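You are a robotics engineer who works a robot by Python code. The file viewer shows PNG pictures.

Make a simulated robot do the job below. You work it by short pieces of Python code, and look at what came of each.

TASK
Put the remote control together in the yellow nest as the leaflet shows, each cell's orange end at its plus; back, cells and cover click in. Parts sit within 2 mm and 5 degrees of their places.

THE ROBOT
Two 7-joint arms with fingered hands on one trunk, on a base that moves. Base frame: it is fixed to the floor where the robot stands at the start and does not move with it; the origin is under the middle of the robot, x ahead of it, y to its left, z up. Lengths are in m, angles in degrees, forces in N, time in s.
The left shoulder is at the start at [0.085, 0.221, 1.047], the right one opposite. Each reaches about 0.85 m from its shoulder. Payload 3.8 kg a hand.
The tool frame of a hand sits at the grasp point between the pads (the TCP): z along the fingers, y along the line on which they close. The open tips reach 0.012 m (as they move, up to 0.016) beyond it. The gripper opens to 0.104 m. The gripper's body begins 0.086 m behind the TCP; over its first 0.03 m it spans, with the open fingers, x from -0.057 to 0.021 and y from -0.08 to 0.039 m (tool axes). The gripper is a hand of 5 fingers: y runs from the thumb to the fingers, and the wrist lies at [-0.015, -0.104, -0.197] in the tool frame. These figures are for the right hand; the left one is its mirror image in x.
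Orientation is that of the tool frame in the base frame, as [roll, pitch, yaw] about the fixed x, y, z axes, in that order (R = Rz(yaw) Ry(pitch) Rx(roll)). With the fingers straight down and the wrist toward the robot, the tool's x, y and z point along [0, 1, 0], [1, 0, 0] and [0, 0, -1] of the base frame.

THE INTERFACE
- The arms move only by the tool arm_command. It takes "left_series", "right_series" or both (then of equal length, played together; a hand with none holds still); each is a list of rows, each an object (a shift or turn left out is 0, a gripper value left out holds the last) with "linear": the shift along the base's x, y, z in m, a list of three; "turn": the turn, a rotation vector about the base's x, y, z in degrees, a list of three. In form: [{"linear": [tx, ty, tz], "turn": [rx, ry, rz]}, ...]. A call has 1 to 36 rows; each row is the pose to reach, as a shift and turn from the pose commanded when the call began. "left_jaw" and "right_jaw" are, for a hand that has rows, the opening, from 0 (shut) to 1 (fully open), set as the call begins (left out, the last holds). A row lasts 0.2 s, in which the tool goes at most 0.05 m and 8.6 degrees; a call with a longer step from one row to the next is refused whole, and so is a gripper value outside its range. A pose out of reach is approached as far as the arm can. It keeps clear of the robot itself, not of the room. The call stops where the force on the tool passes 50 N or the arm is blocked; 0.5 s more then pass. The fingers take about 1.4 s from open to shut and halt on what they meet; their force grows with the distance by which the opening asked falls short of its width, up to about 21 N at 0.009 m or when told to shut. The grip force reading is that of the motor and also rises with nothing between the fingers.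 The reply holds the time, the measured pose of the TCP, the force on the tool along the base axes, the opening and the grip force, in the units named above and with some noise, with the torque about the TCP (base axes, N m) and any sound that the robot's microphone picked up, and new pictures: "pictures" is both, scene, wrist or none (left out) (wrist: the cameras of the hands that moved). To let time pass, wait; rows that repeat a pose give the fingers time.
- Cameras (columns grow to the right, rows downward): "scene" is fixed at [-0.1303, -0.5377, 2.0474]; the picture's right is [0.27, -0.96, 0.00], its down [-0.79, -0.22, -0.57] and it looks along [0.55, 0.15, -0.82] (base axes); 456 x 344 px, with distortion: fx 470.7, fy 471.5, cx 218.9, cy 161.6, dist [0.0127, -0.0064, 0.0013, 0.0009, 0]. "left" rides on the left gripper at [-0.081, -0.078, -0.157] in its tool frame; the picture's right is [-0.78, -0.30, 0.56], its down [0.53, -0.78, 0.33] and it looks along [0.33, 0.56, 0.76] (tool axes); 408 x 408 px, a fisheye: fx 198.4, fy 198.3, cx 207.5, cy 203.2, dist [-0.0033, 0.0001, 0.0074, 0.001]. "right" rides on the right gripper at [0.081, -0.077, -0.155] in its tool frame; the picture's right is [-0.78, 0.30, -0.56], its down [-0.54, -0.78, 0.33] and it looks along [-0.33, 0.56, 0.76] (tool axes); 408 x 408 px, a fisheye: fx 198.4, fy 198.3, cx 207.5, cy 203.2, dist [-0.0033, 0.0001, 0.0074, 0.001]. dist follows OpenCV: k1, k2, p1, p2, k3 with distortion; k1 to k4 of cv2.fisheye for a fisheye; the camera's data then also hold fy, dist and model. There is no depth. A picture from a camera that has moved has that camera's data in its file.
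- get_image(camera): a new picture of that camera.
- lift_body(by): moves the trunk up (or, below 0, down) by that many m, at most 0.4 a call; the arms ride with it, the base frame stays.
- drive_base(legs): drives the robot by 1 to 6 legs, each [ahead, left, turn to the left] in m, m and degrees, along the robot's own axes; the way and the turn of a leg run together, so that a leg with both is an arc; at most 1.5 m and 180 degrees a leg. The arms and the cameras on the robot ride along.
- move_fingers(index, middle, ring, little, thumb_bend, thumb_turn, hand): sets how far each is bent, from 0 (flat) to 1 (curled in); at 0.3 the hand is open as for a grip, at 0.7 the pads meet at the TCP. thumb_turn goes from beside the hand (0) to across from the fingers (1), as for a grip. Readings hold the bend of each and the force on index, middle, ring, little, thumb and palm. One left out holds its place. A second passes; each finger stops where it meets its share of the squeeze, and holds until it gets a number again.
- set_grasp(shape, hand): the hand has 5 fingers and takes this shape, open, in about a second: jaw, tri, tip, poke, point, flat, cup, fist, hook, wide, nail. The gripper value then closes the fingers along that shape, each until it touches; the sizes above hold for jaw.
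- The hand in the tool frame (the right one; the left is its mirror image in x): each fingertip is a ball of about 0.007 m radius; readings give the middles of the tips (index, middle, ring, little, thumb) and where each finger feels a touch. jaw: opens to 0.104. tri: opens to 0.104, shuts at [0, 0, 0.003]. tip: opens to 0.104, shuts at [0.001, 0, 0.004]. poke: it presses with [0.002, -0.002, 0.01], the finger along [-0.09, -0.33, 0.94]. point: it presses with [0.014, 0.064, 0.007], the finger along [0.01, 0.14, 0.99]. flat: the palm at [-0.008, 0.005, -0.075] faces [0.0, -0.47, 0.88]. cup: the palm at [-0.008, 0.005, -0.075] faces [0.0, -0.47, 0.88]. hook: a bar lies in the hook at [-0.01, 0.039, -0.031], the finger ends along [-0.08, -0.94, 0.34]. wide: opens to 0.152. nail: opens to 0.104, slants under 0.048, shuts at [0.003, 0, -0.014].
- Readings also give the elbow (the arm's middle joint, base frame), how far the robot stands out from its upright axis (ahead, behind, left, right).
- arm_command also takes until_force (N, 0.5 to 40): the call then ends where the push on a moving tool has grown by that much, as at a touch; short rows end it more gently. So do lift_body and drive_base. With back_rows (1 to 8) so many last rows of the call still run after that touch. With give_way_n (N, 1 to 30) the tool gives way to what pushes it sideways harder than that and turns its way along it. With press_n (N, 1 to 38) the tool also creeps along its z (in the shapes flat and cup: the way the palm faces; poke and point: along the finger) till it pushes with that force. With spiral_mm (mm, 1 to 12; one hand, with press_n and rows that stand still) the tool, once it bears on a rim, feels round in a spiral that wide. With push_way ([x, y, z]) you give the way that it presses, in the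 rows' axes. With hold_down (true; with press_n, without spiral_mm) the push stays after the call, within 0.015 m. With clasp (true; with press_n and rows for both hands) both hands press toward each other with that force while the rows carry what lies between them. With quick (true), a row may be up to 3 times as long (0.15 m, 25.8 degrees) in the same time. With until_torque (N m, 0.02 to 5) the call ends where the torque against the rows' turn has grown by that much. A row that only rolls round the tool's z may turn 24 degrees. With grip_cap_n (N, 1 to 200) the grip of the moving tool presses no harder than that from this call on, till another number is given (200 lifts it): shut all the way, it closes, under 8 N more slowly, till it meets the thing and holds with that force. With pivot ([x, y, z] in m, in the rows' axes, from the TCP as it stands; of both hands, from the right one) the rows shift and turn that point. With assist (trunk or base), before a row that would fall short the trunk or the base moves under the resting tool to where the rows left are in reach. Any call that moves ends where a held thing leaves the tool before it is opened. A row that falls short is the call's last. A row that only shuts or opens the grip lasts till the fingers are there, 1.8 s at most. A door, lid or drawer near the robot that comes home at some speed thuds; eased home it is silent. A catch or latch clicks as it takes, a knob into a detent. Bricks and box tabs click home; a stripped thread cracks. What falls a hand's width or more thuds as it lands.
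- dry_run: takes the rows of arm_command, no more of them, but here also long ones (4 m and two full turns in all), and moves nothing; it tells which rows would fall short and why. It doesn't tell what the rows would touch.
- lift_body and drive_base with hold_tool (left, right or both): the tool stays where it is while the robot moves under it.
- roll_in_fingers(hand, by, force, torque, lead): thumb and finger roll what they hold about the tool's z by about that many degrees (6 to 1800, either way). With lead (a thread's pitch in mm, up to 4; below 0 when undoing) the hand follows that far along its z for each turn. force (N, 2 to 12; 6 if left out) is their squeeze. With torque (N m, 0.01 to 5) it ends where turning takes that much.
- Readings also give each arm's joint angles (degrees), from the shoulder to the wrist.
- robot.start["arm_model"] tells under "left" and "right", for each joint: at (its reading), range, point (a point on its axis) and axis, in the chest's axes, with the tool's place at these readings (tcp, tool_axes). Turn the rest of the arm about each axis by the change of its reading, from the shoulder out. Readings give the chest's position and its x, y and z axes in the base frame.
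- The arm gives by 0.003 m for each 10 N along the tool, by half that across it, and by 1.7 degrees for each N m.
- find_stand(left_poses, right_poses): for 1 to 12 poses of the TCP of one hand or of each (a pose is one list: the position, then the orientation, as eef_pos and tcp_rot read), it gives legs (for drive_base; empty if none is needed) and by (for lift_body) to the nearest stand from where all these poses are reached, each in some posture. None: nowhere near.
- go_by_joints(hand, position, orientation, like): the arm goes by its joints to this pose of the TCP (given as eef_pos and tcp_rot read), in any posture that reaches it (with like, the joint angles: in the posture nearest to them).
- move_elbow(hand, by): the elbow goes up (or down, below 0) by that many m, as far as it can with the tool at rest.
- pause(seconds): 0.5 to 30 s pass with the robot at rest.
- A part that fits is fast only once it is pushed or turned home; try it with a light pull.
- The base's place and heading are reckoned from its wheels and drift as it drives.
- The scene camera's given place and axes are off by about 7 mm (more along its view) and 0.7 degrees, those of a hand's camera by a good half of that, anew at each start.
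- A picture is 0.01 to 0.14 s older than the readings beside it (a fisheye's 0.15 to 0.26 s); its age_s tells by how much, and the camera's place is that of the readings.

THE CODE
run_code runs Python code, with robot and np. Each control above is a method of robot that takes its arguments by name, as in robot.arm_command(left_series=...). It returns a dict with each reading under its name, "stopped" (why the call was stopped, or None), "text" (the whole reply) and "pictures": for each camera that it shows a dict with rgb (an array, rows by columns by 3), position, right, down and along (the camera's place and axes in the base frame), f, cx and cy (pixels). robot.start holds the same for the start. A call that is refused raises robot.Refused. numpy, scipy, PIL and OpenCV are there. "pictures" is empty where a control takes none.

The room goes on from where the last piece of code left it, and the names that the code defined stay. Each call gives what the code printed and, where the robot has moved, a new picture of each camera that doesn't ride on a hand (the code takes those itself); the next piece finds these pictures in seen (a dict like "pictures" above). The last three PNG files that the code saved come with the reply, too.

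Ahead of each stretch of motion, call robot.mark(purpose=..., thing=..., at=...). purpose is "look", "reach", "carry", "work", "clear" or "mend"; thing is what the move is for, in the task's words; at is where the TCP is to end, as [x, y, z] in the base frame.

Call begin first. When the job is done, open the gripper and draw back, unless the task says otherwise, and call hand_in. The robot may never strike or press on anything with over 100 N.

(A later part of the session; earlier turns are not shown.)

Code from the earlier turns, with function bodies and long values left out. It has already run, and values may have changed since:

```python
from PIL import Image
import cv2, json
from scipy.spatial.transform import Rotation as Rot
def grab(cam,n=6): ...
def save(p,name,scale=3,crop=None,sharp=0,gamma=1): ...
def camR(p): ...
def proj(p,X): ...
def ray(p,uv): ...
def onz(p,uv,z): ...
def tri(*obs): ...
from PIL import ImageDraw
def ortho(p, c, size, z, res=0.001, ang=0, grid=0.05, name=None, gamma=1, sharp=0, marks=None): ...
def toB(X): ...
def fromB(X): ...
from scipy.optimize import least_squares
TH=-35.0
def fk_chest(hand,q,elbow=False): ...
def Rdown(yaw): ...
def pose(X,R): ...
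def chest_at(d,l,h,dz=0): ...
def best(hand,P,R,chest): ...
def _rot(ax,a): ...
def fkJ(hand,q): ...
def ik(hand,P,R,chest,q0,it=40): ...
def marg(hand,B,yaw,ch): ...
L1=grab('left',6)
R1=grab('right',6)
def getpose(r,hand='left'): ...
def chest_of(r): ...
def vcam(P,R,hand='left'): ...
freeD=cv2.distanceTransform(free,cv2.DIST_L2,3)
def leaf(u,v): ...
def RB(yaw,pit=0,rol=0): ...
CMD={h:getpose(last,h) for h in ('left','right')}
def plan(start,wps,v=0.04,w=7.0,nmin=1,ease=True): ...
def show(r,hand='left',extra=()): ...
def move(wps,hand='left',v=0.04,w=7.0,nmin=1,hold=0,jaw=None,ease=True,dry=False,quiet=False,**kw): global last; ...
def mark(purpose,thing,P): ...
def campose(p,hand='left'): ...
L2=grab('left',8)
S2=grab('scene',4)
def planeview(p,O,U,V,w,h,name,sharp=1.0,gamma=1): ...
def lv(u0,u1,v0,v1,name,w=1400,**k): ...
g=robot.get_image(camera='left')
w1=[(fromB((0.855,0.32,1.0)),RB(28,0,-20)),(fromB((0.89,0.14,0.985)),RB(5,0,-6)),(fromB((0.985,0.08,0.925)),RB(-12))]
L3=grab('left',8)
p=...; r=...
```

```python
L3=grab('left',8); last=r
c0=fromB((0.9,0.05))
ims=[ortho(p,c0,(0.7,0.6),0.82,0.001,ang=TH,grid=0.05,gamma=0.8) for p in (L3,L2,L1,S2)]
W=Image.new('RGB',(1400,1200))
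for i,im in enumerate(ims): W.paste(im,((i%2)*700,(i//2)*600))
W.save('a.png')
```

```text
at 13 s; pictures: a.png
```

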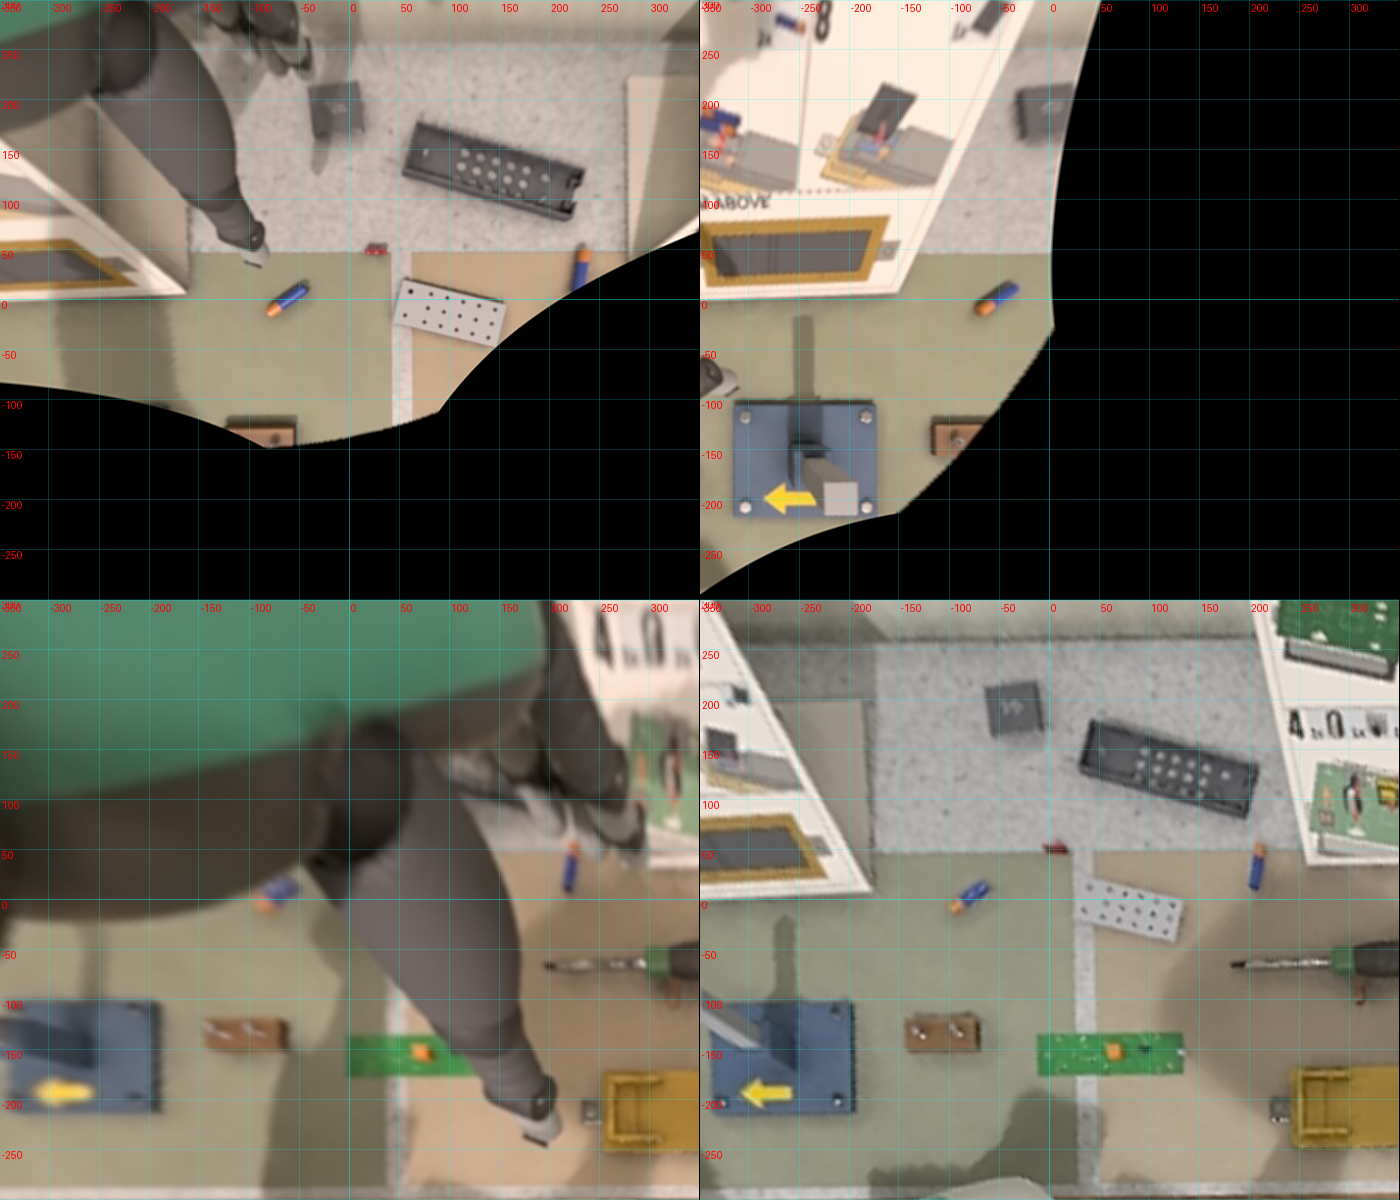

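```python
from scipy.ndimage import map_coordinates
VIEWS={'L1':('left',L1),'L2':('left',L2),'L3':('left',L3),'S':('scene',S2),'R1':('right',R1)}
CAL={'left':np.zeros(6),'right':np.zeros(6),'scene':np.zeros(6)}; DV={}
def adj(p,x):
    q=dict(p); M=camR(p); q['position']=np.array(p['position'])+x[:3]@M
    M2=(M.T@Rot.from_rotvec(x[3:6]).as_matrix()).T; q['right'],q['down'],q['along']=M2; return q
def cal(p,cam='left'): return adj(p,CAL[cam])
def V(n):
    cam,p=VIEWS[n]; return adj(p,CAL[cam]+DV.get(n,0))
def patch(p,X,half,res):
    g=np.arange(-half,half+1e-9,res); A,B=np.meshgrid(g,g)
    e1=fromB((1,0,0)); e2=fromB((0,1,0)); Q=X+A[...,None]*e1+B[...,None]*e2
    uv=proj(p,Q).astype('float32'); return cv2.remap(p['rgb'].astype('float32'),uv[...,0],uv[...,1],cv2.INTER_CUBIC),uv
def resol(p,X):
    a=proj(p,X); J=np.array([proj(p,X+[0.001,0,0])-a,proj(p,X+[0,0.001,0])-a]); return 1/np.linalg.svd(J)[1][1]  # mm per px (worst)
FREE={'left':freeD,'right':freeD[:,::-1].copy()}
FREE['right']=np.roll(FREE['right'],8,1)
def visible(n,X,half):
    cam,p=VIEWS[n]; p=V(n); uv=proj(p,X+np.array([[a,b,0] for a in (-half,0,half) for b in (-half,0,half)]))
    h,w=p['rgb'].shape[:2]
    if uv.min()<1 or (uv[:,0]>w-2).any() or (uv[:,1]>h-2).any(): return False
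    if cam!='scene' and FREE[cam][uv[:,1].astype(int),uv[:,0].astype(int)].min()<1: return False
    return True
def norm(a):
    a=np.log(a.clip(1,255)+10); return (a-a.mean((0,1))).astype('float32')
def match(f,names,search=0.006,thr=0.8):
    X,half=f['X'],f['half']; res=0.0004
    names=[n for n in names if visible(n,X,half)]
    if len(names)<2: return {}
    rs={n:resol(V(n),X) for n in names}; ref=f.get('ref') or min(names,key=rs.get); obs={ref:(proj(V(ref),X),rs[ref],1)}
    T0,_=patch(V(ref),X,half,res)
    for n in names:
        if n==ref: continue
        s=0.55*np.sqrt(max(rs[n]**2-rs[ref]**2,0.1))*0.001/res
        T=cv2.GaussianBlur(T0,(0,0),s)
        I,_=patch(V(n),X,half+search,res); C=cv2.matchTemplate(norm(I),norm(T),cv2.TM_CCOEFF_NORMED)
        j,i=np.unravel_index(C.argmax(),C.shape)
        if C[j,i]<thr or min(i,j)==0 or max(i,j)==C.shape[0]-1: continue
        di=0.5*(C[j,i-1]-C[j,i+1])/(C[j,i-1]-2*C[j,i]+C[j,i+1]); dj=0.5*(C[j-1,i]-C[j+1,i])/(C[j-1,i]-2*C[j,i]+C[j+1,i])
        k=(C.shape[0]-1)/2
        Y=X+fromB(((i+di-k)*res,(j+dj-k)*res,0)); obs[n]=(proj(V(n),Y),rs[n],C[j,i])
    return obs if len(obs)>1 else {}
ZT=0.825
def F(d,l,h,half,**k): return dict(X=fromB((d,l,ZT+h)),half=half,h=h,**k)
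CAL['scene'][0]=-0.018
FE={'cell1':F(0.897,0.118,0.006,0.018),'cell2':F(0.935,-0.178,0.006,0.016),'gcorner':F(0.947,0.008,0,0.009,flat=1),'tcorner':F(0.947,-0.013,0,0.012,flat=1),
'matL':F(0.895,-0.015,0.006,0.018),'matR':F(0.877,-0.085,0.006,0.016),'holes':F(1.03,-0.085,0.001,0.014),'hole2':F(1.025,-0.13,0.001,0.012),'cover':F(1.09,0.066,0.005,0.028),
'brown':F(0.766,0.15,0.012,0.025),'bolt1':F(0.783,0.236,0.01,0.012),'bolt2':F(0.692,0.236,0.01,0.012),'arrow':F(0.702,0.32,0.008,0.028),'cap':F(0.747,-0.025,0.008,0.014),'boardL':F(0.744,0.048,0.002,0.024),
'tip':F(0.833,-0.15,0.012,0.012),'lug1':F(0.686,-0.188,0.004,0.013),'lug2':F(0.686,-0.41,0.004,0.013),'nest1':F(0.686,-0.228,0.012,0.03),'nest2':F(0.686,-0.38,0.012,0.03),'dow1':F(0.805,-0.44,0.005,0.015),'dow2':F(0.805,-0.52,0.005,0.015),'leafc':F(0.905,0.222,0.003,0.015),
'fr1':F(0.615,0.0,0,0.018,flat=1),'fr2':F(0.615,-0.63,0,0.018,flat=1),'bk2':F(0.947,-0.63,0,0.018,flat=1)}
def matchall(search=0.006,thr=0.8,verbose=True):
    for k,f in FE.items():
        f['obs']=match(f,[n for n in VIEWS if n not in f.get('skip',()) and (not f.get('only') or n in f['only'])],search,thr)
        if verbose: print(k,{n:(round(float(o[2]),2),np.round(o[0]-proj(V(n),f['X']),1).tolist()) for n,o in f['obs'].items()})
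matchall(0.009,0.75)
```

```text
cell1 {'L3': (1.0, [0.0, 0.0]), 'L2': (0.83, [-0.8, 0.4])}
cell2 {}
gcorner {}
tcorner {}
matL {}
matR {}
holes {}
hole2 {'L3': (1.0, [0.0, 0.0]), 'R1': (0.94, [-0.8, -1.0])}
cover {}
brown {}
bolt1 {}
bolt2 {}
arrow {'L2': (1.0, [0.0, 0.0]), 'L1': (0.88, [-0.3, 0.8])}
cap {}
boardL {}
tip {'L1': (1.0, [0.0, 0.0]), 'S': (0.85, [-0.1, 2.2])}
lug1 {}
lug2 {'L1': (1.0, [0.0, 0.0]), 'R1': (0.86, [2.0, 0.7])}
nest1 {}
nest2 {}
dow1 {}
dow2 {}
leafc {}
fr1 {}
fr2 {}
bk2 {'L1': (1.0, [0.0, 0.0]), 'R1': (0.87, [-2.1, -0.6])}
at 13 s; pictures: none, as the robot has not moved
```

```python
CAL['scene'][:3]=camR(S2)@fromB((-0.002,-0.018,0))
def norm(a):
    a=np.log(a.clip(1,255)+10).astype('float32'); g=a.mean(2)
    ch=np.dstack([g,1.0*(a[...,0]-a[...,1]),1.0*(a[...,2]-a[...,1])])
    return (ch-cv2.GaussianBlur(ch,(0,0),12)).astype('float32')
def sheet(name,keys=None,views=None,sz=90):
    keys=keys or list(FE); views=views or list(VIEWS)
    W=Image.new('RGB',(sz*len(keys),sz*len(views)))
    for i,k in enumerate(keys):
        for j,n in enumerate(views):
            f=FE[k]
            if not visible(n,f['X'],f['half']): continue
            X=f['X']
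            if n in f.get('obs',{}): X=onz(V(n),f['obs'][n][0],X[2])
            a,_=patch(V(n),X,f['half']+0.003,0.0004); a=a.transpose(1,0,2)[::-1,::-1]
            im=Image.fromarray(a.clip(0,255).astype('uint8')).resize((sz,sz)); D=ImageDraw.Draw(im)
            D.text((1,1),k+' '+n,fill=(0,255,0) if n in f.get('obs',{}) else (255,0,0)); D.ellipse([sz/2-1,sz/2-1,sz/2+1,sz/2+1],fill=(255,0,255)); W.paste(im,(i*sz,j*sz))
    W.save(name)
matchall(0.009,0.6)
ks=list(FE); sheet('a.png',ks[:13],sz=120); sheet('b.png',ks[13:],sz=120)
```

```text
cell1 {'L3': (1.0, [0.0, 0.0]), 'L2': (0.76, [-0.3, 0.0]), 'S': (0.72, [-0.7, 1.0])}
cell2 {}
gcorner {'L3': (1.0, [0.0, 0.0]), 'S': (0.78, [-0.5, 0.6])}
tcorner {'L3': (1.0, [0.0, 0.0]), 'S': (0.93, [-0.1, 0.8])}
matL {'L3': (1.0, [0.0, 0.0]), 'S': (0.81, [-0.2, 1.1])}
matR {'L3': (1.0, [0.0, 0.0]), 'S': (0.87, [0.1, 1.5])}
holes {'L3': (1.0, [0.0, 0.0]), 'S': (0.93, [0.4, 0.7])}
hole2 {'L3': (1.0, [0.0, 0.0]), 'S': (0.94, [0.7, 0.9]), 'R1': (0.72, [-1.1, -1.1])}
cover {}
brown {}
bolt1 {}
bolt2 {'S': (1.0, [0.0, 0.0]), 'L1': (0.8, [-1.3, -0.1])}
arrow {'L2': (1.0, [0.0, 0.0]), 'L1': (0.73, [-0.4, 1.0]), 'S': (0.74, [-0.5, 1.9])}
cap {'L1': (1.0, [0.0, 0.0]), 'S': (0.77, [1.5, 1.6])}
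boardL {'S': (1.0, [0.0, 0.0]), 'L1': (0.82, [-0.9, 0.7])}
tip {'L1': (1.0, [0.0, 0.0]), 'S': (0.96, [0.6, -0.0])}
lug1 {}
lug2 {'L1': (1.0, [0.0, 0.0]), 'S': (0.68, [2.1, 1.0])}
nest1 {'L1': (1.0, [0.0, 0.0]), 'S': (0.78, [2.1, 1.0])}
nest2 {'L1': (1.0, [0.0, 0.0]), 'S': (0.81, [2.3, 0.8]), 'R1': (0.67, [2.8, 0.5])}
dow1 {'L1': (1.0, [0.0, 0.0]), 'S': (0.85, [3.4, 0.8])}
dow2 {'S': (1.0, [0.0, 0.0]), 'L1': (0.67, [-0.5, 2.9]), 'R1': (0.81, [-0.6, 1.5])}
leafc {}
fr1 {'L1': (1.0, [0.0, 0.0]), 'S': (0.85, [1.2, 2.0])}
fr2 {}
bk2 {}
at 13 s; pictures: a.png, b.png
```

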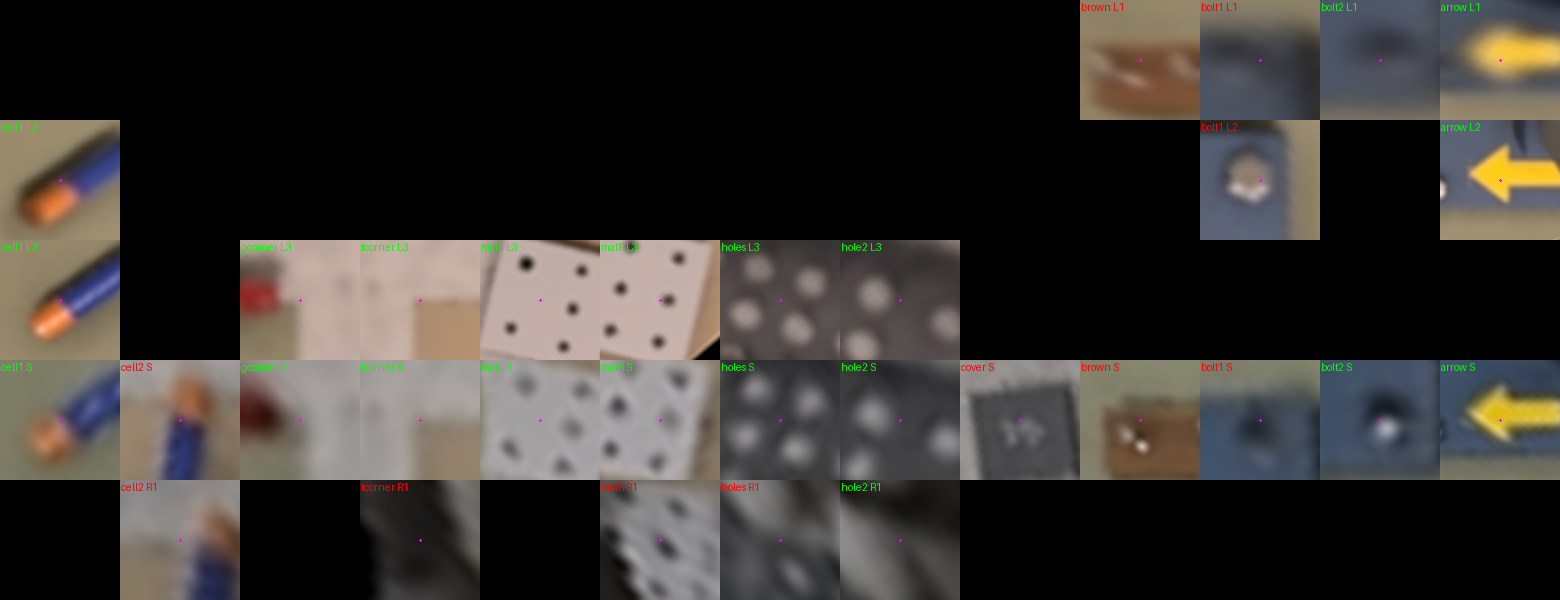

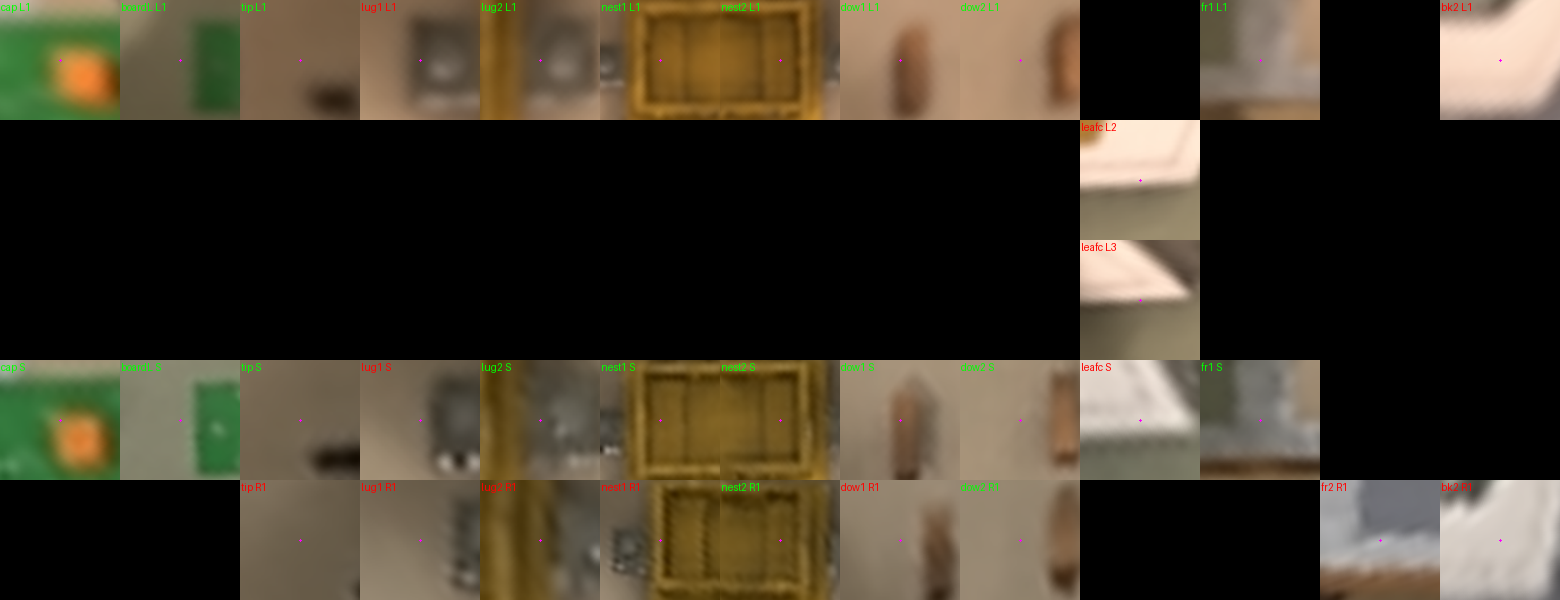

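```python
r=move([(fromB((1.02,-0.07,0.895)),RB(-15.3)),(fromB((1.026,-0.096,0.87)),RB(-15.6))],jaw=0.68,hold=2)
L4=grab('left',8); VIEWS['L4']=('left',L4)
print(toB(campose(L4)[0]),toB(getpose(r)[0]),r['left_fingertips'])
save(L4,'a.png',3,sharp=0.5)
a=ortho(L4,fromB((0.98,-0.09)),(0.3,0.24),0.825,0.0004,ang=TH,grid=0.02,gamma=0.8,sharp=0.5)
b=ortho(L3,fromB((0.98,-0.09)),(0.3,0.24),0.825,0.0004,ang=TH,grid=0.02,gamma=0.8,sharp=0.5)
def side(ims,name,vert=False):
    W=Image.new('RGB',(max(i.width for i in ims),sum(i.height for i in ims)) if vert else (sum(i.width for i in ims),max(i.height for i in ims))); o=0
    for i in ims: W.paste(i,(0,o) if vert else (o,0)); o+=i.height if vert else i.width
    W.save(name)
side([a,b],'b.png')
```

```text
t 14.9 left B [ 1.0278 -0.0996  0.8678] rol/pit/yaw [ -0.2  -0.  -15.1] F [0.1, -0.2, 0.2] w 0.0721 gf 0.1 ff [0.0, 0.0, 0.0, 0.1, 0.0, 0.0] q [103.4, 26.9, -82.5, 52.5, 67.7, -61.2, 29.3] elb [0.6613 0.1359 1.0472] stopped: None
   >> left joints allow a turn about the tool's z of: [40.0, -50.0]
[ 1.0285 -0.0982  0.8687] [ 1.0278 -0.0996  0.8678] [[-0.0057, 0.0417, 0.0046], [0.0116, 0.0419, 0.0033], [0.0266, 0.0429, -0.0001], [0.0425, 0.0445, -0.0129], [0.0002, -0.0428, 0.0032]]
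at 15 s; pictures: scene, a.png, b.png
```

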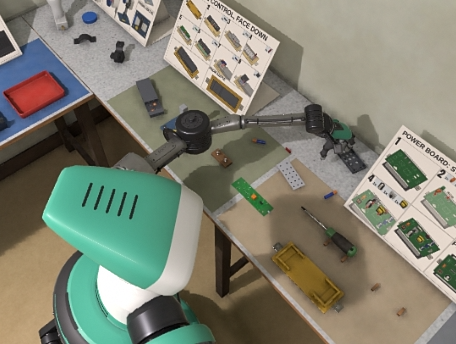

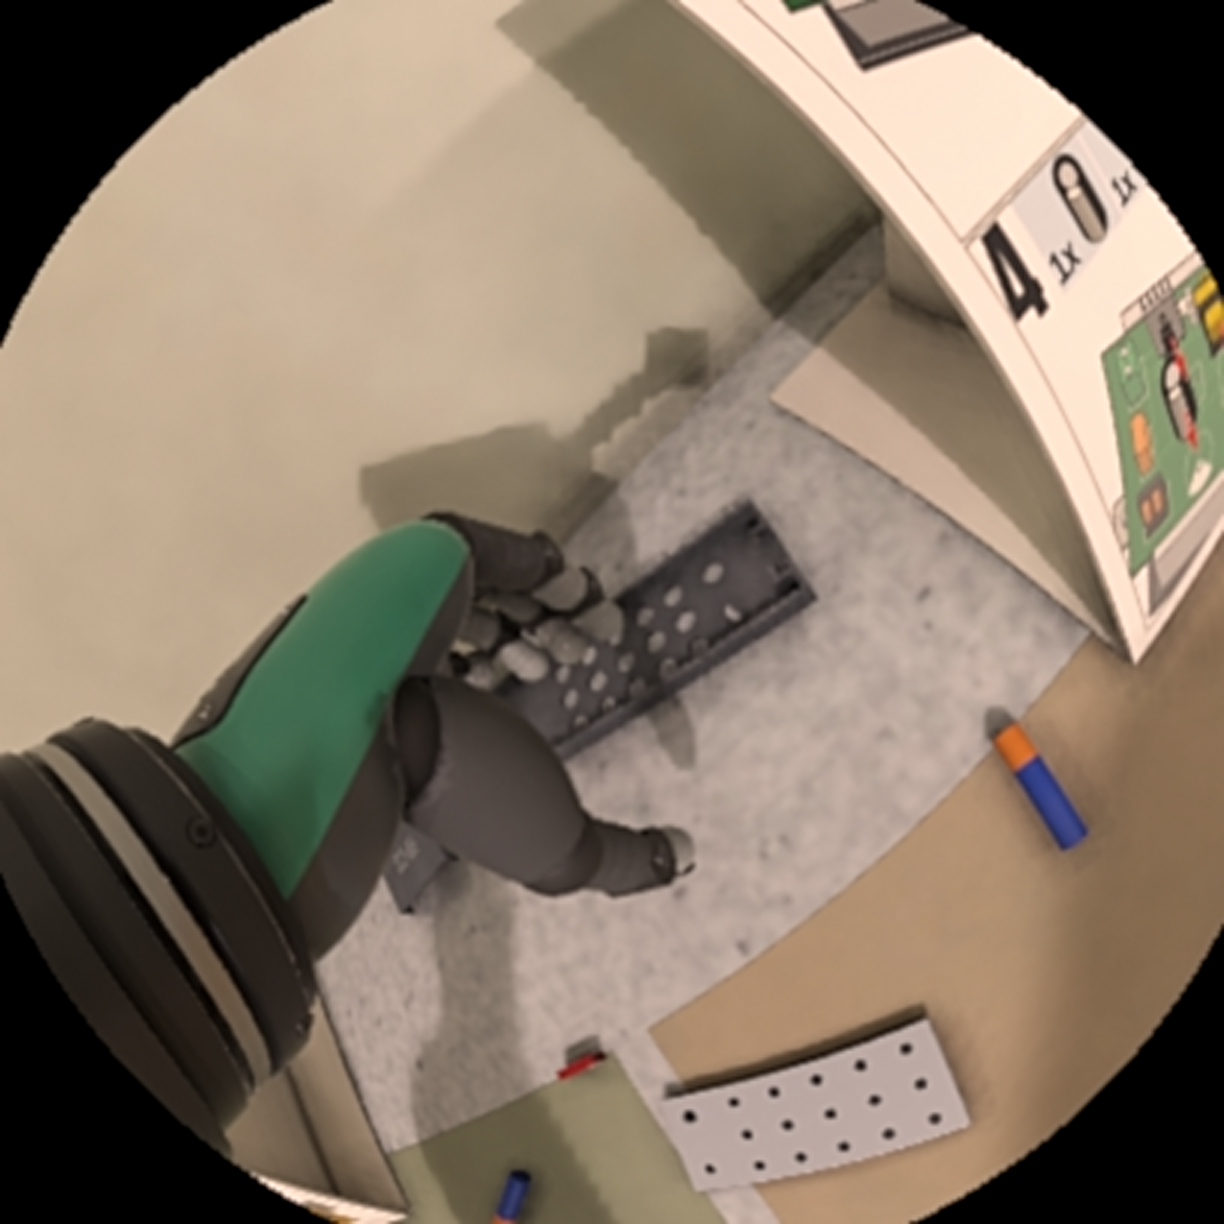

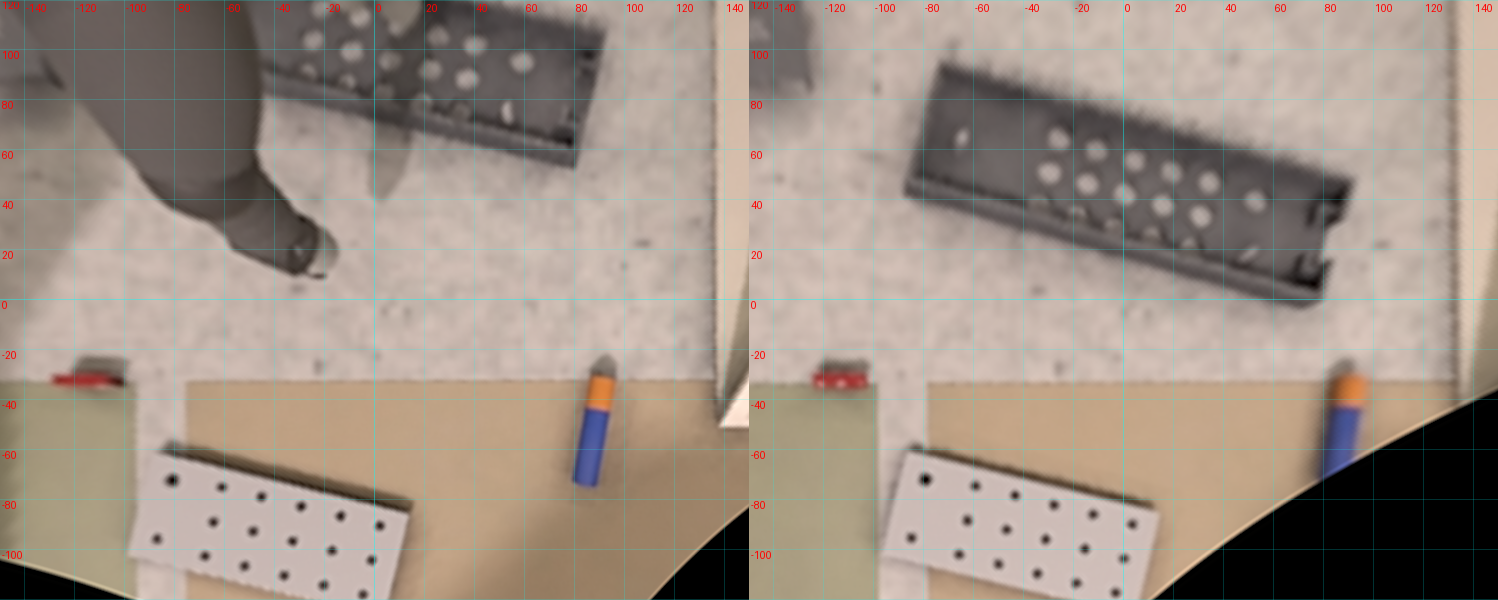

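```python
S3=grab('scene',6)
a=ortho(cal(S2,'scene'),fromB((1.0,-0.04)),(0.42,0.36),0.825,0.0006,ang=TH,grid=0.02,gamma=0.8,sharp=0.5)
b=ortho(cal(S3,'scene'),fromB((1.0,-0.04)),(0.42,0.36),0.825,0.0006,ang=TH,grid=0.02,gamma=0.8,sharp=0.5)
side([a,b],'a.png')
L4b=grab('left',4); print(np.abs(L4b['rgb']-L4['rgb']).max())
ortho(L4,fromB((1.06,-0.09)),(0.3,0.2),0.825,0.00025,ang=TH,grid=0.02,gamma=0.7,sharp=0.5,name='b.png');
print(r['text'])
```

```text
7.125
time: 14.9
left_eef_pos: [0.7848, -0.6711, 0.8678]
left_tcp_rot: [-180.0, 0.2, 39.9]
left_wrist_force: [0.1, -0.2, 0.2]
left_mean force: [0.04, -0.44, -0.02]
left_ft_torque: [0.01, 0.05, -0.06]
left_gripper_width: 0.0721
left_grasp_force: 0.1
left_shape: jaw
left_bend: [0.43, 0.43, 0.43, 0.43, 0.42, 0.99]
left_finger forces: [0.0, 0.0, 0.0, 0.1, 0.0, 0.0]
left_fingertips: [[-0.0057, 0.0417, 0.0046], [0.0116, 0.0419, 0.0033], [0.0266, 0.0429, -0.0001], [0.0425, 0.0445, -0.0129], [0.0002, -0.0428, 0.0032]]
left_joint angles: [103.4, 26.9, -82.5, 52.5, 67.7, -61.2, 29.3]
left_elbow: [0.6196, -0.268, 1.0472]
right_eef_pos: [0.0352, -0.7354, 1.1485]
right_tcp_rot: [-179.9, 0.0, 39.6]
right_wrist_force: [-1.1, 0.5, 0.8]
right_mean force: [0.07, 0.42, 0.45]
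right_ft_torque: [0.02, 0.02, 0.01]
right_gripper_width: 0.104
right_grasp_force: 0.0
right_shape: jaw
right_bend: [0.3, 0.3, 0.3, 0.3, 0.3, 0.97]
right_finger forces: [0.0, 0.0, 0.1, 0.0, 0.1, 0.1]
right_fingertips: [[0.0053, 0.0574, 0.0028], [-0.0111, 0.0588, 0.0042], [-0.0283, 0.059, 0.0001], [-0.0437, 0.0561, -0.019], [0.0004, -0.0591, 0.0024]]
right_joint angles: [6.0, 87.2, 72.4, 111.6, 98.3, -115.1, 20.9]
right_elbow: [-0.1943, -0.6054, 1.0597]
left joints allow a turn about the tool's z of: [40.0, -50.0]
trunk travel left (down, up): [-0.137, 0.319]
robot x, y, heading: [0.1408, -0.2028, -50.2]
stands out: [0.843, 0.365, 0.395, 0.575]
chest position: [0.171, -0.2393, 1.0583]
chest axes: [[0.6154, -0.7435, -0.2617], [0.7704, 0.6376, 0.0001], [0.1668, -0.2017, 0.9651]]
at 15 s; pictures: a.png, b.png
```

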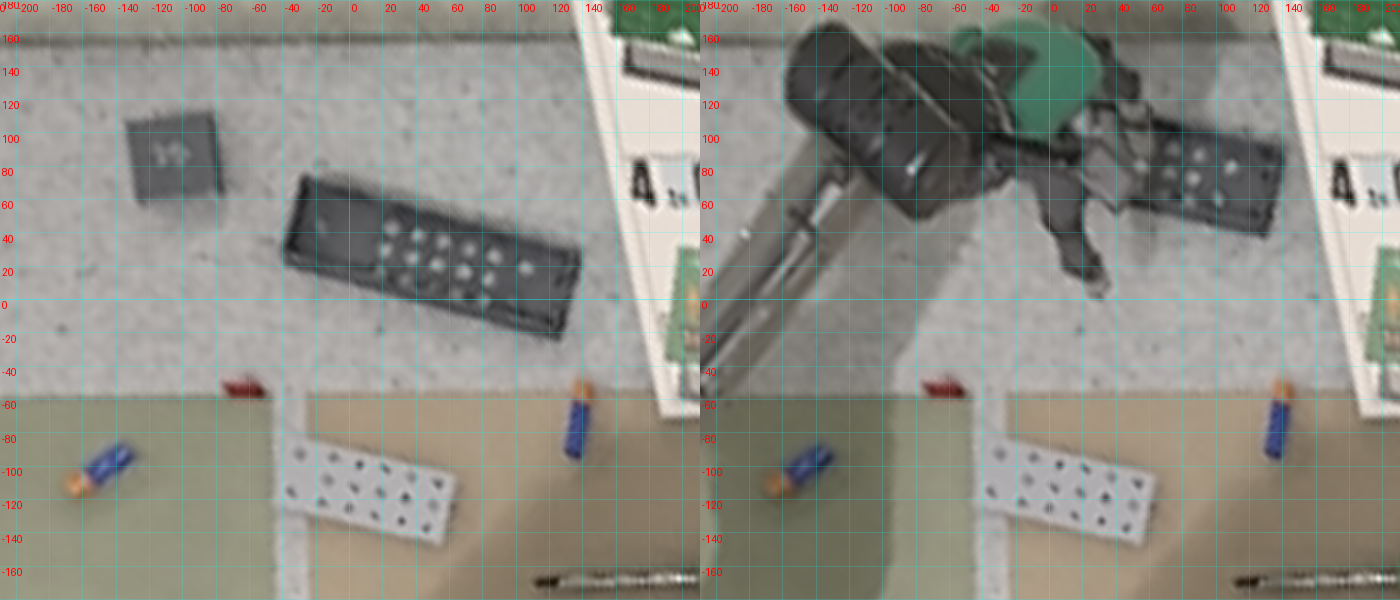

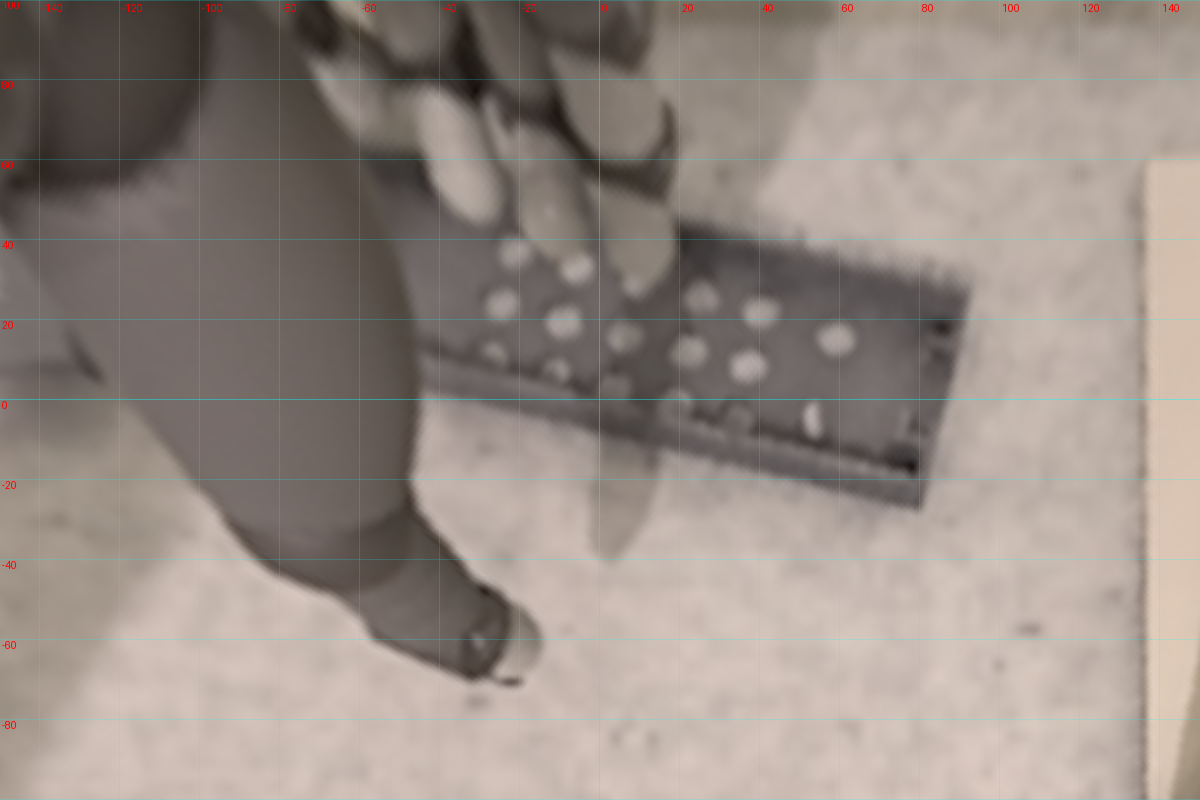

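```python
for k in ['holes','hole2','cover','brown','bolt1','bolt2','leafc','fr2','bk2']: FE.pop(k)
VIEWS.pop('R1')
FE['cell2']=F(0.936,-0.178,0.006,0.012); FE['tip']=F(0.824,-0.158,0.012,0.012); FE['lug1']=F(0.686,-0.197,0.004,0.013); FE['lug2']=F(0.686,-0.418,0.004,0.013); FE['dow2']=F(0.805,-0.533,0.005,0.015); FE['cap']=F(0.744,-0.032,0.008,0.014); FE['boardL']=F(0.744,0.036,0.002,0.024)
FE['gcorner']=F(0.946,0.005,0,0.006,flat=1)
def blob(p,X,half=0.004,dark=True):
    a,uv=patch(p,X,half,0.0002); g=a.mean(2); g=-g if dark else g
    w=np.clip(g-(g.min()+0.5*(g.max()-g.min())),0,None)
    n,lab=cv2.connectedComponents((w>0).astype('uint8')); k=lab[np.unravel_index(g.argmax(),g.shape)]; w=w*(lab==k)
    return (uv*w[...,None]).sum((0,1))/w.sum()
dots=[(-80.5,-72),(-86,-95.5),(-60.5,-74.5),(-63.5,-88.5),(-67,-102),(-45,-78.5),(-48,-92),(-51,-106),(-29,-82),(-32,-96),(-35,-110),(-13,-86),(-16,-100),(-19,-114),(3,-90),(0,-104),(-3,-118)]
FIX={}
for i,(x,y) in enumerate(dots):
    X=fromB((0.98+y/1000,-0.09-x/1000,0.825))
    FIX['dot%d'%i]=dict(X=X,h=0.005,grp='mat',obs={n:(blob(V(n),X),1.0,1) for n in ('L3','L4')})
FE.pop('matL'); FE.pop('matR')
FE['matL']=F(0.895,-0.02,0.004,0.018,only=('L3','S'),grp='mat'); FE['matR']=F(0.879,-0.075,0.004,0.016,only=('L3','S'),grp='mat')
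for i,(d,l) in enumerate([(0.953,-0.068),(0.984,-0.06),(1.002,-0.195),(0.975,-0.098),(1.065,0.01),(0.985,-0.02),(1.0,0.03)]): FE['sp%d'%i]=F(d,l,0,0.008,flat=1,only=('L3','L4'))
matchall(0.006,0.7)
def ba(pose_sig=(0.0006,0.001),verbose=True,extra=None):
    global ZT
    feats={k:f for k,f in {**FE,**FIX}.items() if len(f.get('obs',{}))>1}
    ks=list(feats); vs=[n for n in VIEWS if VIEWS[n][0]!='scene']; grps=sorted({f['grp'] for f in feats.values() if 'grp' in f})
    x0=np.r_[CAL['left'],CAL['right'],CAL['scene'],ZT,np.concatenate([DV.get(n,np.zeros(6)) for n in vs]),np.concatenate([feats[k]['X'] for k in ks]),[np.mean([f['X'][2] for f in feats.values() if f.get('grp')==g]) for g in grps]]
    o=19+6*len(vs); by={n:[(i,feats[k]['obs'][n]) for i,k in enumerate(ks) if n in feats[k]['obs']] for n in VIEWS}
    def f(x):
        c={'left':x[:6],'right':x[6:12],'scene':x[12:18]}; X=x[o:o+3*len(ks)].reshape(-1,3); G=x[o+3*len(ks):]; out=[]
        for n,(cam,p) in VIEWS.items():
            if not by[n]: continue
            dv=x[19+6*vs.index(n):25+6*vs.index(n)] if n in vs else 0
            out.append(((proj(adj(p,c[cam]+dv),X[[i for i,_ in by[n]]])-np.array([ob[0] for _,ob in by[n]]))/0.25).ravel())
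        out+= [x[:3]/0.0025,x[3:6]/0.005,x[6:9]/0.0025,x[9:12]/0.005,x[12:15]/0.015,x[15:18]/0.015]
        dv=x[19:o].reshape(-1,6); out+=[(dv[:,:3]/pose_sig[0]).ravel(),(dv[:,3:]/pose_sig[1]).ravel()]
        out.append([(X[i,2]-G[grps.index(feats[k]['grp'])])/0.0002 if 'grp' in feats[k] else (X[i,2]-x[18]-feats[k]['h'])/(0.0004 if feats[k].get('flat') else 0.004) for i,k in enumerate(ks)])
        if extra: out.append(extra(x))
        return np.concatenate(out)
    s=least_squares(f,x0,loss='soft_l1',f_scale=2,x_scale=0.001); x=s.x
    cov=np.linalg.pinv(s.jac.T@s.jac); sd=np.sqrt(np.diag(cov))
    CAL['left'],CAL['right'],CAL['scene'],ZT=x[:6],x[6:12],x[12:18],x[18]
    for i,n in enumerate(vs): DV[n]=x[19+6*i:25+6*i]
    for i,k in enumerate(ks): feats[k]['X']=x[o+3*i:o+3*i+3]
    print('cost',s.cost,len(s.fun),'left',x[:6]*1000,'sd',sd[:6]*1000,'\nright',x[6:12]*1000,'scene',x[12:18]*1000,'ZT',ZT,sd[18],dict(zip(grps,x[o+3*len(ks):])))
    if verbose:
        for n in vs: print(n,np.round(DV[n]*1000,1))
        for k in ks:
            e={n:np.round(proj(V(n),feats[k]['X'])-ob[0],1).tolist() for n,ob in feats[k]['obs'].items()}
            if verbose>1 or max(np.abs(v).max() for v in e.values())>0.45: print(k,toB(feats[k]['X']),e)
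ba(); matchall(0.004,0.7,False); ba(verbose=2)
```

```text
cell1 {'L3': (1.0, [0.0, 0.0]), 'L2': (0.76, [-0.4, 0.0]), 'S': (0.73, [-0.6, 1.0])}
cell2 {'L4': (1.0, [0.0, 0.0]), 'L3': (0.85, [-1.7, 1.7]), 'S': (0.83, [0.3, 0.9])}
gcorner {'L3': (1.0, [0.0, 0.0]), 'S': (0.79, [-0.5, -0.9]), 'L4': (0.77, [3.3, 1.7])}
tcorner {'L3': (1.0, [0.0, 0.0]), 'S': (0.92, [-0.1, 0.8]), 'L4': (0.98, [1.6, -1.5])}
arrow {'L2': (1.0, [0.0, 0.0]), 'L1': (0.73, [-0.4, 1.0])}
cap {'L1': (1.0, [0.0, 0.0]), 'S': (0.8, [1.0, 1.4])}
boardL {'S': (1.0, [0.0, 0.0]), 'L1': (0.81, [-0.9, 0.6])}
tip {'L1': (1.0, [0.0, 0.0]), 'S': (0.85, [1.3, 0.5])}
lug1 {}
lug2 {}
nest1 {}
nest2 {'L1': (1.0, [0.0, 0.0]), 'S': (0.82, [2.3, 0.8])}
dow1 {}
dow2 {}
fr1 {}
matL {'L3': (1.0, [0.0, 0.0]), 'S': (0.86, [-0.1, 0.7])}
matR {'L3': (1.0, [0.0, 0.0]), 'S': (0.87, [-0.0, 0.9])}
sp0 {'L4': (1.0, [0.0, 0.0]), 'L3': (0.94, [-1.2, 2.1])}
sp1 {}
sp2 {'L4': (1.0, [0.0, 0.0]), 'L3': (0.98, [-0.9, 1.6])}
sp3 {'L4': (1.0, [0.0, 0.0]), 'L3': (0.92, [-1.0, 2.2])}
sp4 {}
sp5 {'L3': (1.0, [0.0, 0.0]), 'L4': (0.92, [1.4, -2.0])}
sp6 {'L3': (1.0, [0.0, 0.0]), 'L4': (0.74, [1.0, -1.5])}
cost 48.020723248846814 215 left [-1.1626 -0.4105  0.393   6.4167  1.0276 -0.997 ] sd [1.5358 1.8686 2.4641 2.6666 2.6159 2.5506] 
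right [ 0. -0. -0.  0. -0. -0.] scene [ 4.4871 -2.0677 -5.804  -6.5604  5.3775 12.5364] ZT 0.8219734806335464 0.0024695227161827616 {'mat': np.float64(0.8279727948408909)}
L1 [ 0.1 -0.1  0.1  0.2  0.2 -0.1]
L2 [-0.   0.1  0.1  0.  -0.1  0.1]
L3 [-0.1 -0.1 -0.1  0.4  0.1  0.1]
L4 [-0.1  0.  -0.2 -0.4 -0.2 -0.2]
cell2 [ 0.9381 -0.1788  0.8271] {'L4': [-0.2, -0.3], 'L3': [0.6, 0.2], 'S': [-0.2, -0.1]}
gcorner [0.9474 0.0041 0.8221] {'L3': [0.7, 0.8], 'S': [0.0, 1.8], 'L4': [-1.3, -2.0]}
cost 12.571970257779538 222 left [-0.8281  0.3509  0.3892  6.788   0.9792 -1.0586] sd [1.4764 1.707  2.4613 2.6171 2.5769 2.4958] 
right [ 0.  0. -0.  0. -0. -0.] scene [ 4.748  -5.3864 -9.7973 -8.545   4.3611 14.5463] ZT 0.821604545658239 0.0024088850081542333 {'mat': np.float64(0.8274924068306407)}
L1 [ 0.2 -0.1  0.2  0.2  0.3 -0. ]
L2 [ 0.   0.1  0.2  0.  -0.1  0.1]
L3 [-0.2 -0.  -0.1  0.4  0.1  0.2]
L4 [-0.1  0.1 -0.2 -0.5 -0.2 -0.3]
cell1 [0.8989 0.1185 0.8288] {'L3': [0.0, 0.0], 'L2': [-0.1, 0.0], 'S': [0.1, -0.2]}
cell2 [ 0.9378 -0.1785  0.8266] {'L4': [-0.2, -0.3], 'L3': [0.5, 0.2], 'S': [-0.2, -0.1]}
gcorner [0.9466 0.0046 0.8218] {'L3': [0.1, 0.2], 'S': [-0.0, 0.5], 'L4': [-0.1, -0.2]}
tcorner [ 0.9494 -0.0138  0.8216] {'L3': [-0.0, 0.0], 'S': [0.1, -0.0], 'L4': [-0.0, 0.0]}
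arrow [0.7036 0.3213 0.8314] {'L2': [0.0, -0.0], 'L1': [0.0, -0.0], 'S': [-0.1, 0.0]}
cap [ 0.747  -0.0334  0.8309] {'L1': [0.1, 0.1], 'S': [0.1, -0.1]}
boardL [0.7488 0.0416 0.8225] {'S': [-0.0, 0.1], 'L1': [-0.1, -0.1]}
tip [ 0.8283 -0.159   0.8342] {'L1': [0.0, 0.0], 'S': [-0.0, -0.0]}
nest1 [ 0.6861 -0.2276  0.8351] {'L1': [-0.0, -0.1], 'S': [-0.1, 0.0]}
nest2 [ 0.6886 -0.3817  0.8345] {'L1': [0.0, 0.1], 'S': [0.1, -0.0]}
fr1 [0.6148 0.0024 0.8216] {'L1': [0.0, -0.0], 'S': [-0.0, -0.0]}
matL [ 0.8964 -0.0204  0.8275] {'L3': [-0.0, 0.0], 'S': [0.1, 0.0]}
matR [ 0.88   -0.0757  0.8275] {'L3': [-0.0, 0.1], 'S': [0.2, 0.0]}
sp0 [ 0.9546 -0.0665  0.8216] {'L4': [0.0, 0.0], 'L3': [-0.0, -0.1]}
sp2 [ 1.0044 -0.1959  0.8215] {'L4': [0.0, 0.1], 'L3': [-0.0, -0.1]}
sp3 [ 0.9767 -0.0969  0.8215] {'L4': [0.1, 0.1], 'L3': [-0.1, -0.2]}
sp6 [1.0037 0.0297 0.8216] {'L3': [-0.0, -0.1], 'L4': [0.0, 0.1]}
dot0 [ 0.9096 -0.011   0.8274] {'L3': [0.0, -0.1], 'L4': [-0.1, 0.1]}
dot1 [ 0.8865 -0.0051  0.8275] {'L3': [-0.1, -0.1], 'L4': [0.0, 0.1]}
dot2 [ 0.9069 -0.0307  0.8275] {'L3': [-0.0, 0.0], 'L4': [0.0, -0.0]}
dot3 [ 0.8932 -0.0274  0.8275] {'L3': [-0.0, 0.0], 'L4': [0.0, -0.0]}
dot4 [ 0.8798 -0.024   0.8275] {'L3': [-0.0, -0.0], 'L4': [0.0, 0.0]}
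dot5 [ 0.9031 -0.0463  0.8275] {'L3': [-0.0, 0.1], 'L4': [0.0, -0.0]}
dot6 [ 0.8895 -0.0429  0.8275] {'L3': [0.0, 0.0], 'L4': [-0.0, -0.0]}
dot7 [ 0.8758 -0.0396  0.8275] {'L3': [-0.0, 0.0], 'L4': [0.0, -0.0]}
dot8 [ 0.8992 -0.0618  0.8275] {'L3': [0.0, -0.0], 'L4': [-0.0, 0.0]}
dot9 [ 0.8855 -0.0585  0.8275] {'L3': [0.0, 0.0], 'L4': [-0.0, -0.0]}
dot10 [ 0.872  -0.0551  0.8275] {'L3': [0.0, -0.0], 'L4': [-0.0, 0.0]}
dot11 [ 0.8954 -0.0774  0.8275] {'L3': [0.0, 0.0], 'L4': [-0.0, -0.0]}
dot12 [ 0.8818 -0.074   0.8275] {'L3': [-0.0, -0.0], 'L4': [0.0, 0.0]}
dot13 [ 0.8682 -0.0706  0.8275] {'L3': [0.0, -0.0], 'L4': [-0.0, 0.0]}
dot14 [ 0.8914 -0.0929  0.8275] {'L3': [-0.1, -0.0], 'L4': [0.0, 0.0]}
dot15 [ 0.8779 -0.0895  0.8275] {'L3': [-0.0, -0.0], 'L4': [0.0, 0.0]}
dot16 [ 0.8643 -0.0861  0.8275] {'L3': [-0.0, -0.0], 'L4': [0.0, 0.0]}
at 15 s; pictures: none, as the robot has not moved
```

```python
def frame(d,l,z,yaw):
    # part frame: u to the right along the bench (-l), v away (depth), w up
    R=Rot.from_euler('z',TH+yaw-90,degrees=True).as_matrix(); return fromB((d,l,z)),R
def W_(fr,pts): return fr[0]+np.asarray(pts,float)/1000@fr[1].T
def box(u0,u1,v0,v1,w0,w1=None):
    c=[(u0,v0),(u1,v0),(u1,v1),(u0,v1)]; L=[[(*c[i],w0),(*c[(i+1)%4],w0)] for i in range(4)]
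    if w1 is not None: L+=[[(*c[i],w1),(*c[(i+1)%4],w1)] for i in range(4)]+[[(*c[i],w0),(*c[i],w1)] for i in range(4)]
    return L
def circ(u,v,w,r,n=12): return [[(u+r*np.cos(a),v+r*np.sin(a),w),(u+r*np.cos(a+2*np.pi/n),v+r*np.sin(a+2*np.pi/n),w)] for a in np.arange(n)*2*np.pi/n]
def over(p,items,name=None,size=1300,pad=10,gamma=0.7,sharp=0.6,crop=None):
    segs=[(proj(p,W_(fr,np.linspace(a,b,8))),col) for fr,L,col in items for a,b in L]
    if crop is None:
        A=np.vstack([s for s,_ in segs]); h,w=p['rgb'].shape[:2]
        crop=(max(0,int(A[:,0].min()-pad)),max(0,int(A[:,1].min()-pad)),min(w,int(A[:,0].max()+pad)),min(h,int(A[:,1].max()+pad)))
    sc=max(2,int(size/max(crop[2]-crop[0],crop[3]-crop[1])))
    a=cv2.resize(np.asarray(p['rgb'],float)[crop[1]:crop[3],crop[0]:crop[2]],None,fx=sc,fy=sc,interpolation=cv2.INTER_CUBIC)
    a=a+sharp*(a-cv2.GaussianBlur(a,(0,0),sc)); I=Image.fromarray((255*(a.clip(0,255)/255)**gamma).astype('uint8')); D=ImageDraw.Draw(I,'RGBA')
    for s,col in segs: D.line([tuple((q-crop[:2]+0.5)*sc-0.5) for q in s],fill=col,width=1)
    D.text((2,2),'crop %s x%d'%(crop,sc),fill=(255,0,0))
    if name: I.save(name)
    return I
GR,MG,CY,YE=(0,255,0,170),(255,0,255,170),(0,255,255,170),(255,255,0,170)
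def tofr(fr,X): return (np.asarray(X)-fr[0])@fr[1]*1000
h3=[(47,67.5),(62,63),(78,59),(93,54.5),(108.5,50),(127.5,42),(43,54),(58,49.5),(73.5,45),(89,40.5),(104.5,36)]
p3o=adj(L3,np.zeros(6)); H3=[]
for x,y in h3:
    X=onz(V('L3'),proj(L3,fromB((0.98+y/1000,-0.02-x/1000,0.82))),ZT+0.001)
    H3.append(toB(onz(V('L3'),blob(V('L3'),X,0.006,False),ZT+0.001)))
H3=np.array(H3); a3=np.degrees(np.arctan2(H3[10,0]-H3[6,0],-(H3[10,1]-H3[6,1]))); print(H3,a3)
h4=[(25.5,25),(40.5,21.5),(59,15),(-24.5,23.5),(-9,19.5),(22.5,12),(37.5,8)]; H4=[]
for x,y in h4:
    X=onz(V('L4'),proj(L4,fromB((1.06+y/1000,-0.09-x/1000,0.825))),ZT+0.001)
    H4.append(toB(onz(V('L4'),blob(V('L4'),X,0.006,False),ZT+0.001)))
H4=np.array(H4); print(H4)
def fit2d(model,obs):  # model (u,v) mm ; obs bench (d,l) -> d,l,yaw
    model=np.array(model,float); obs=np.array(obs)[:,:2]
    def f(x):
        fr=frame(x[0],x[1],0,x[2]); Y=np.array([toB(q)[:2] for q in W_(fr,np.c_[model,np.zeros(len(model))])]); return ((Y-obs)*1000).ravel()
    s=least_squares(f,[obs[:,0].mean(),obs[:,1].mean(),0.0]); return s.x,np.round(s.fun,1)
f3=frame(1.027,-0.092,ZT,a3); print(tofr(f3,np.array([fromB(h) for h in H3])))
over(V('L3'),[(f3,box(-85,85,-25,25,0,9),GR)],'a.png');
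```

```text
[[ 1.0473 -0.0659  0.8226]
 [ 1.0429 -0.0812  0.8226]
 [ 1.0387 -0.0967  0.8226]
 [ 1.0341 -0.1116  0.8226]
 [ 1.0298 -0.1269  0.8226]
 [ 1.0223 -0.1458  0.8226]
 [ 1.034  -0.0622  0.8226]
 [ 1.0294 -0.0774  0.8226]
 [ 1.0251 -0.0926  0.8226]
 [ 1.0208 -0.1081  0.8226]
 [ 1.0162 -0.1234  0.8226]] -16.23008622048234
[[ 1.0886 -0.1158  0.8226]
 [ 1.085  -0.1298  0.8226]
 [ 1.0785 -0.1494  0.8226]
 [ 1.087  -0.0648  0.8226]
 [ 1.0826 -0.0803  0.8226]
 [ 1.0754 -0.1129  0.8226]
 [ 1.0717 -0.1269  0.8226]]
[[-30.7503  12.1404   1.    ]
 [-14.798   12.2596   1.    ]
 [  1.2165  12.5463   1.    ]
 [ 16.8202  12.2489   1.    ]
 [ 32.7196  12.4681   1.    ]
 [ 53.0154  10.4978   1.    ]
 [-30.5366  -1.5826   1.    ]
 [-14.6642  -1.8137   1.    ]
 [  1.1232  -1.623    1.    ]
 [ 17.1906  -1.4312   1.    ]
 [ 33.1884  -1.5826   1.    ]]
at 15 s; pictures: a.png
```

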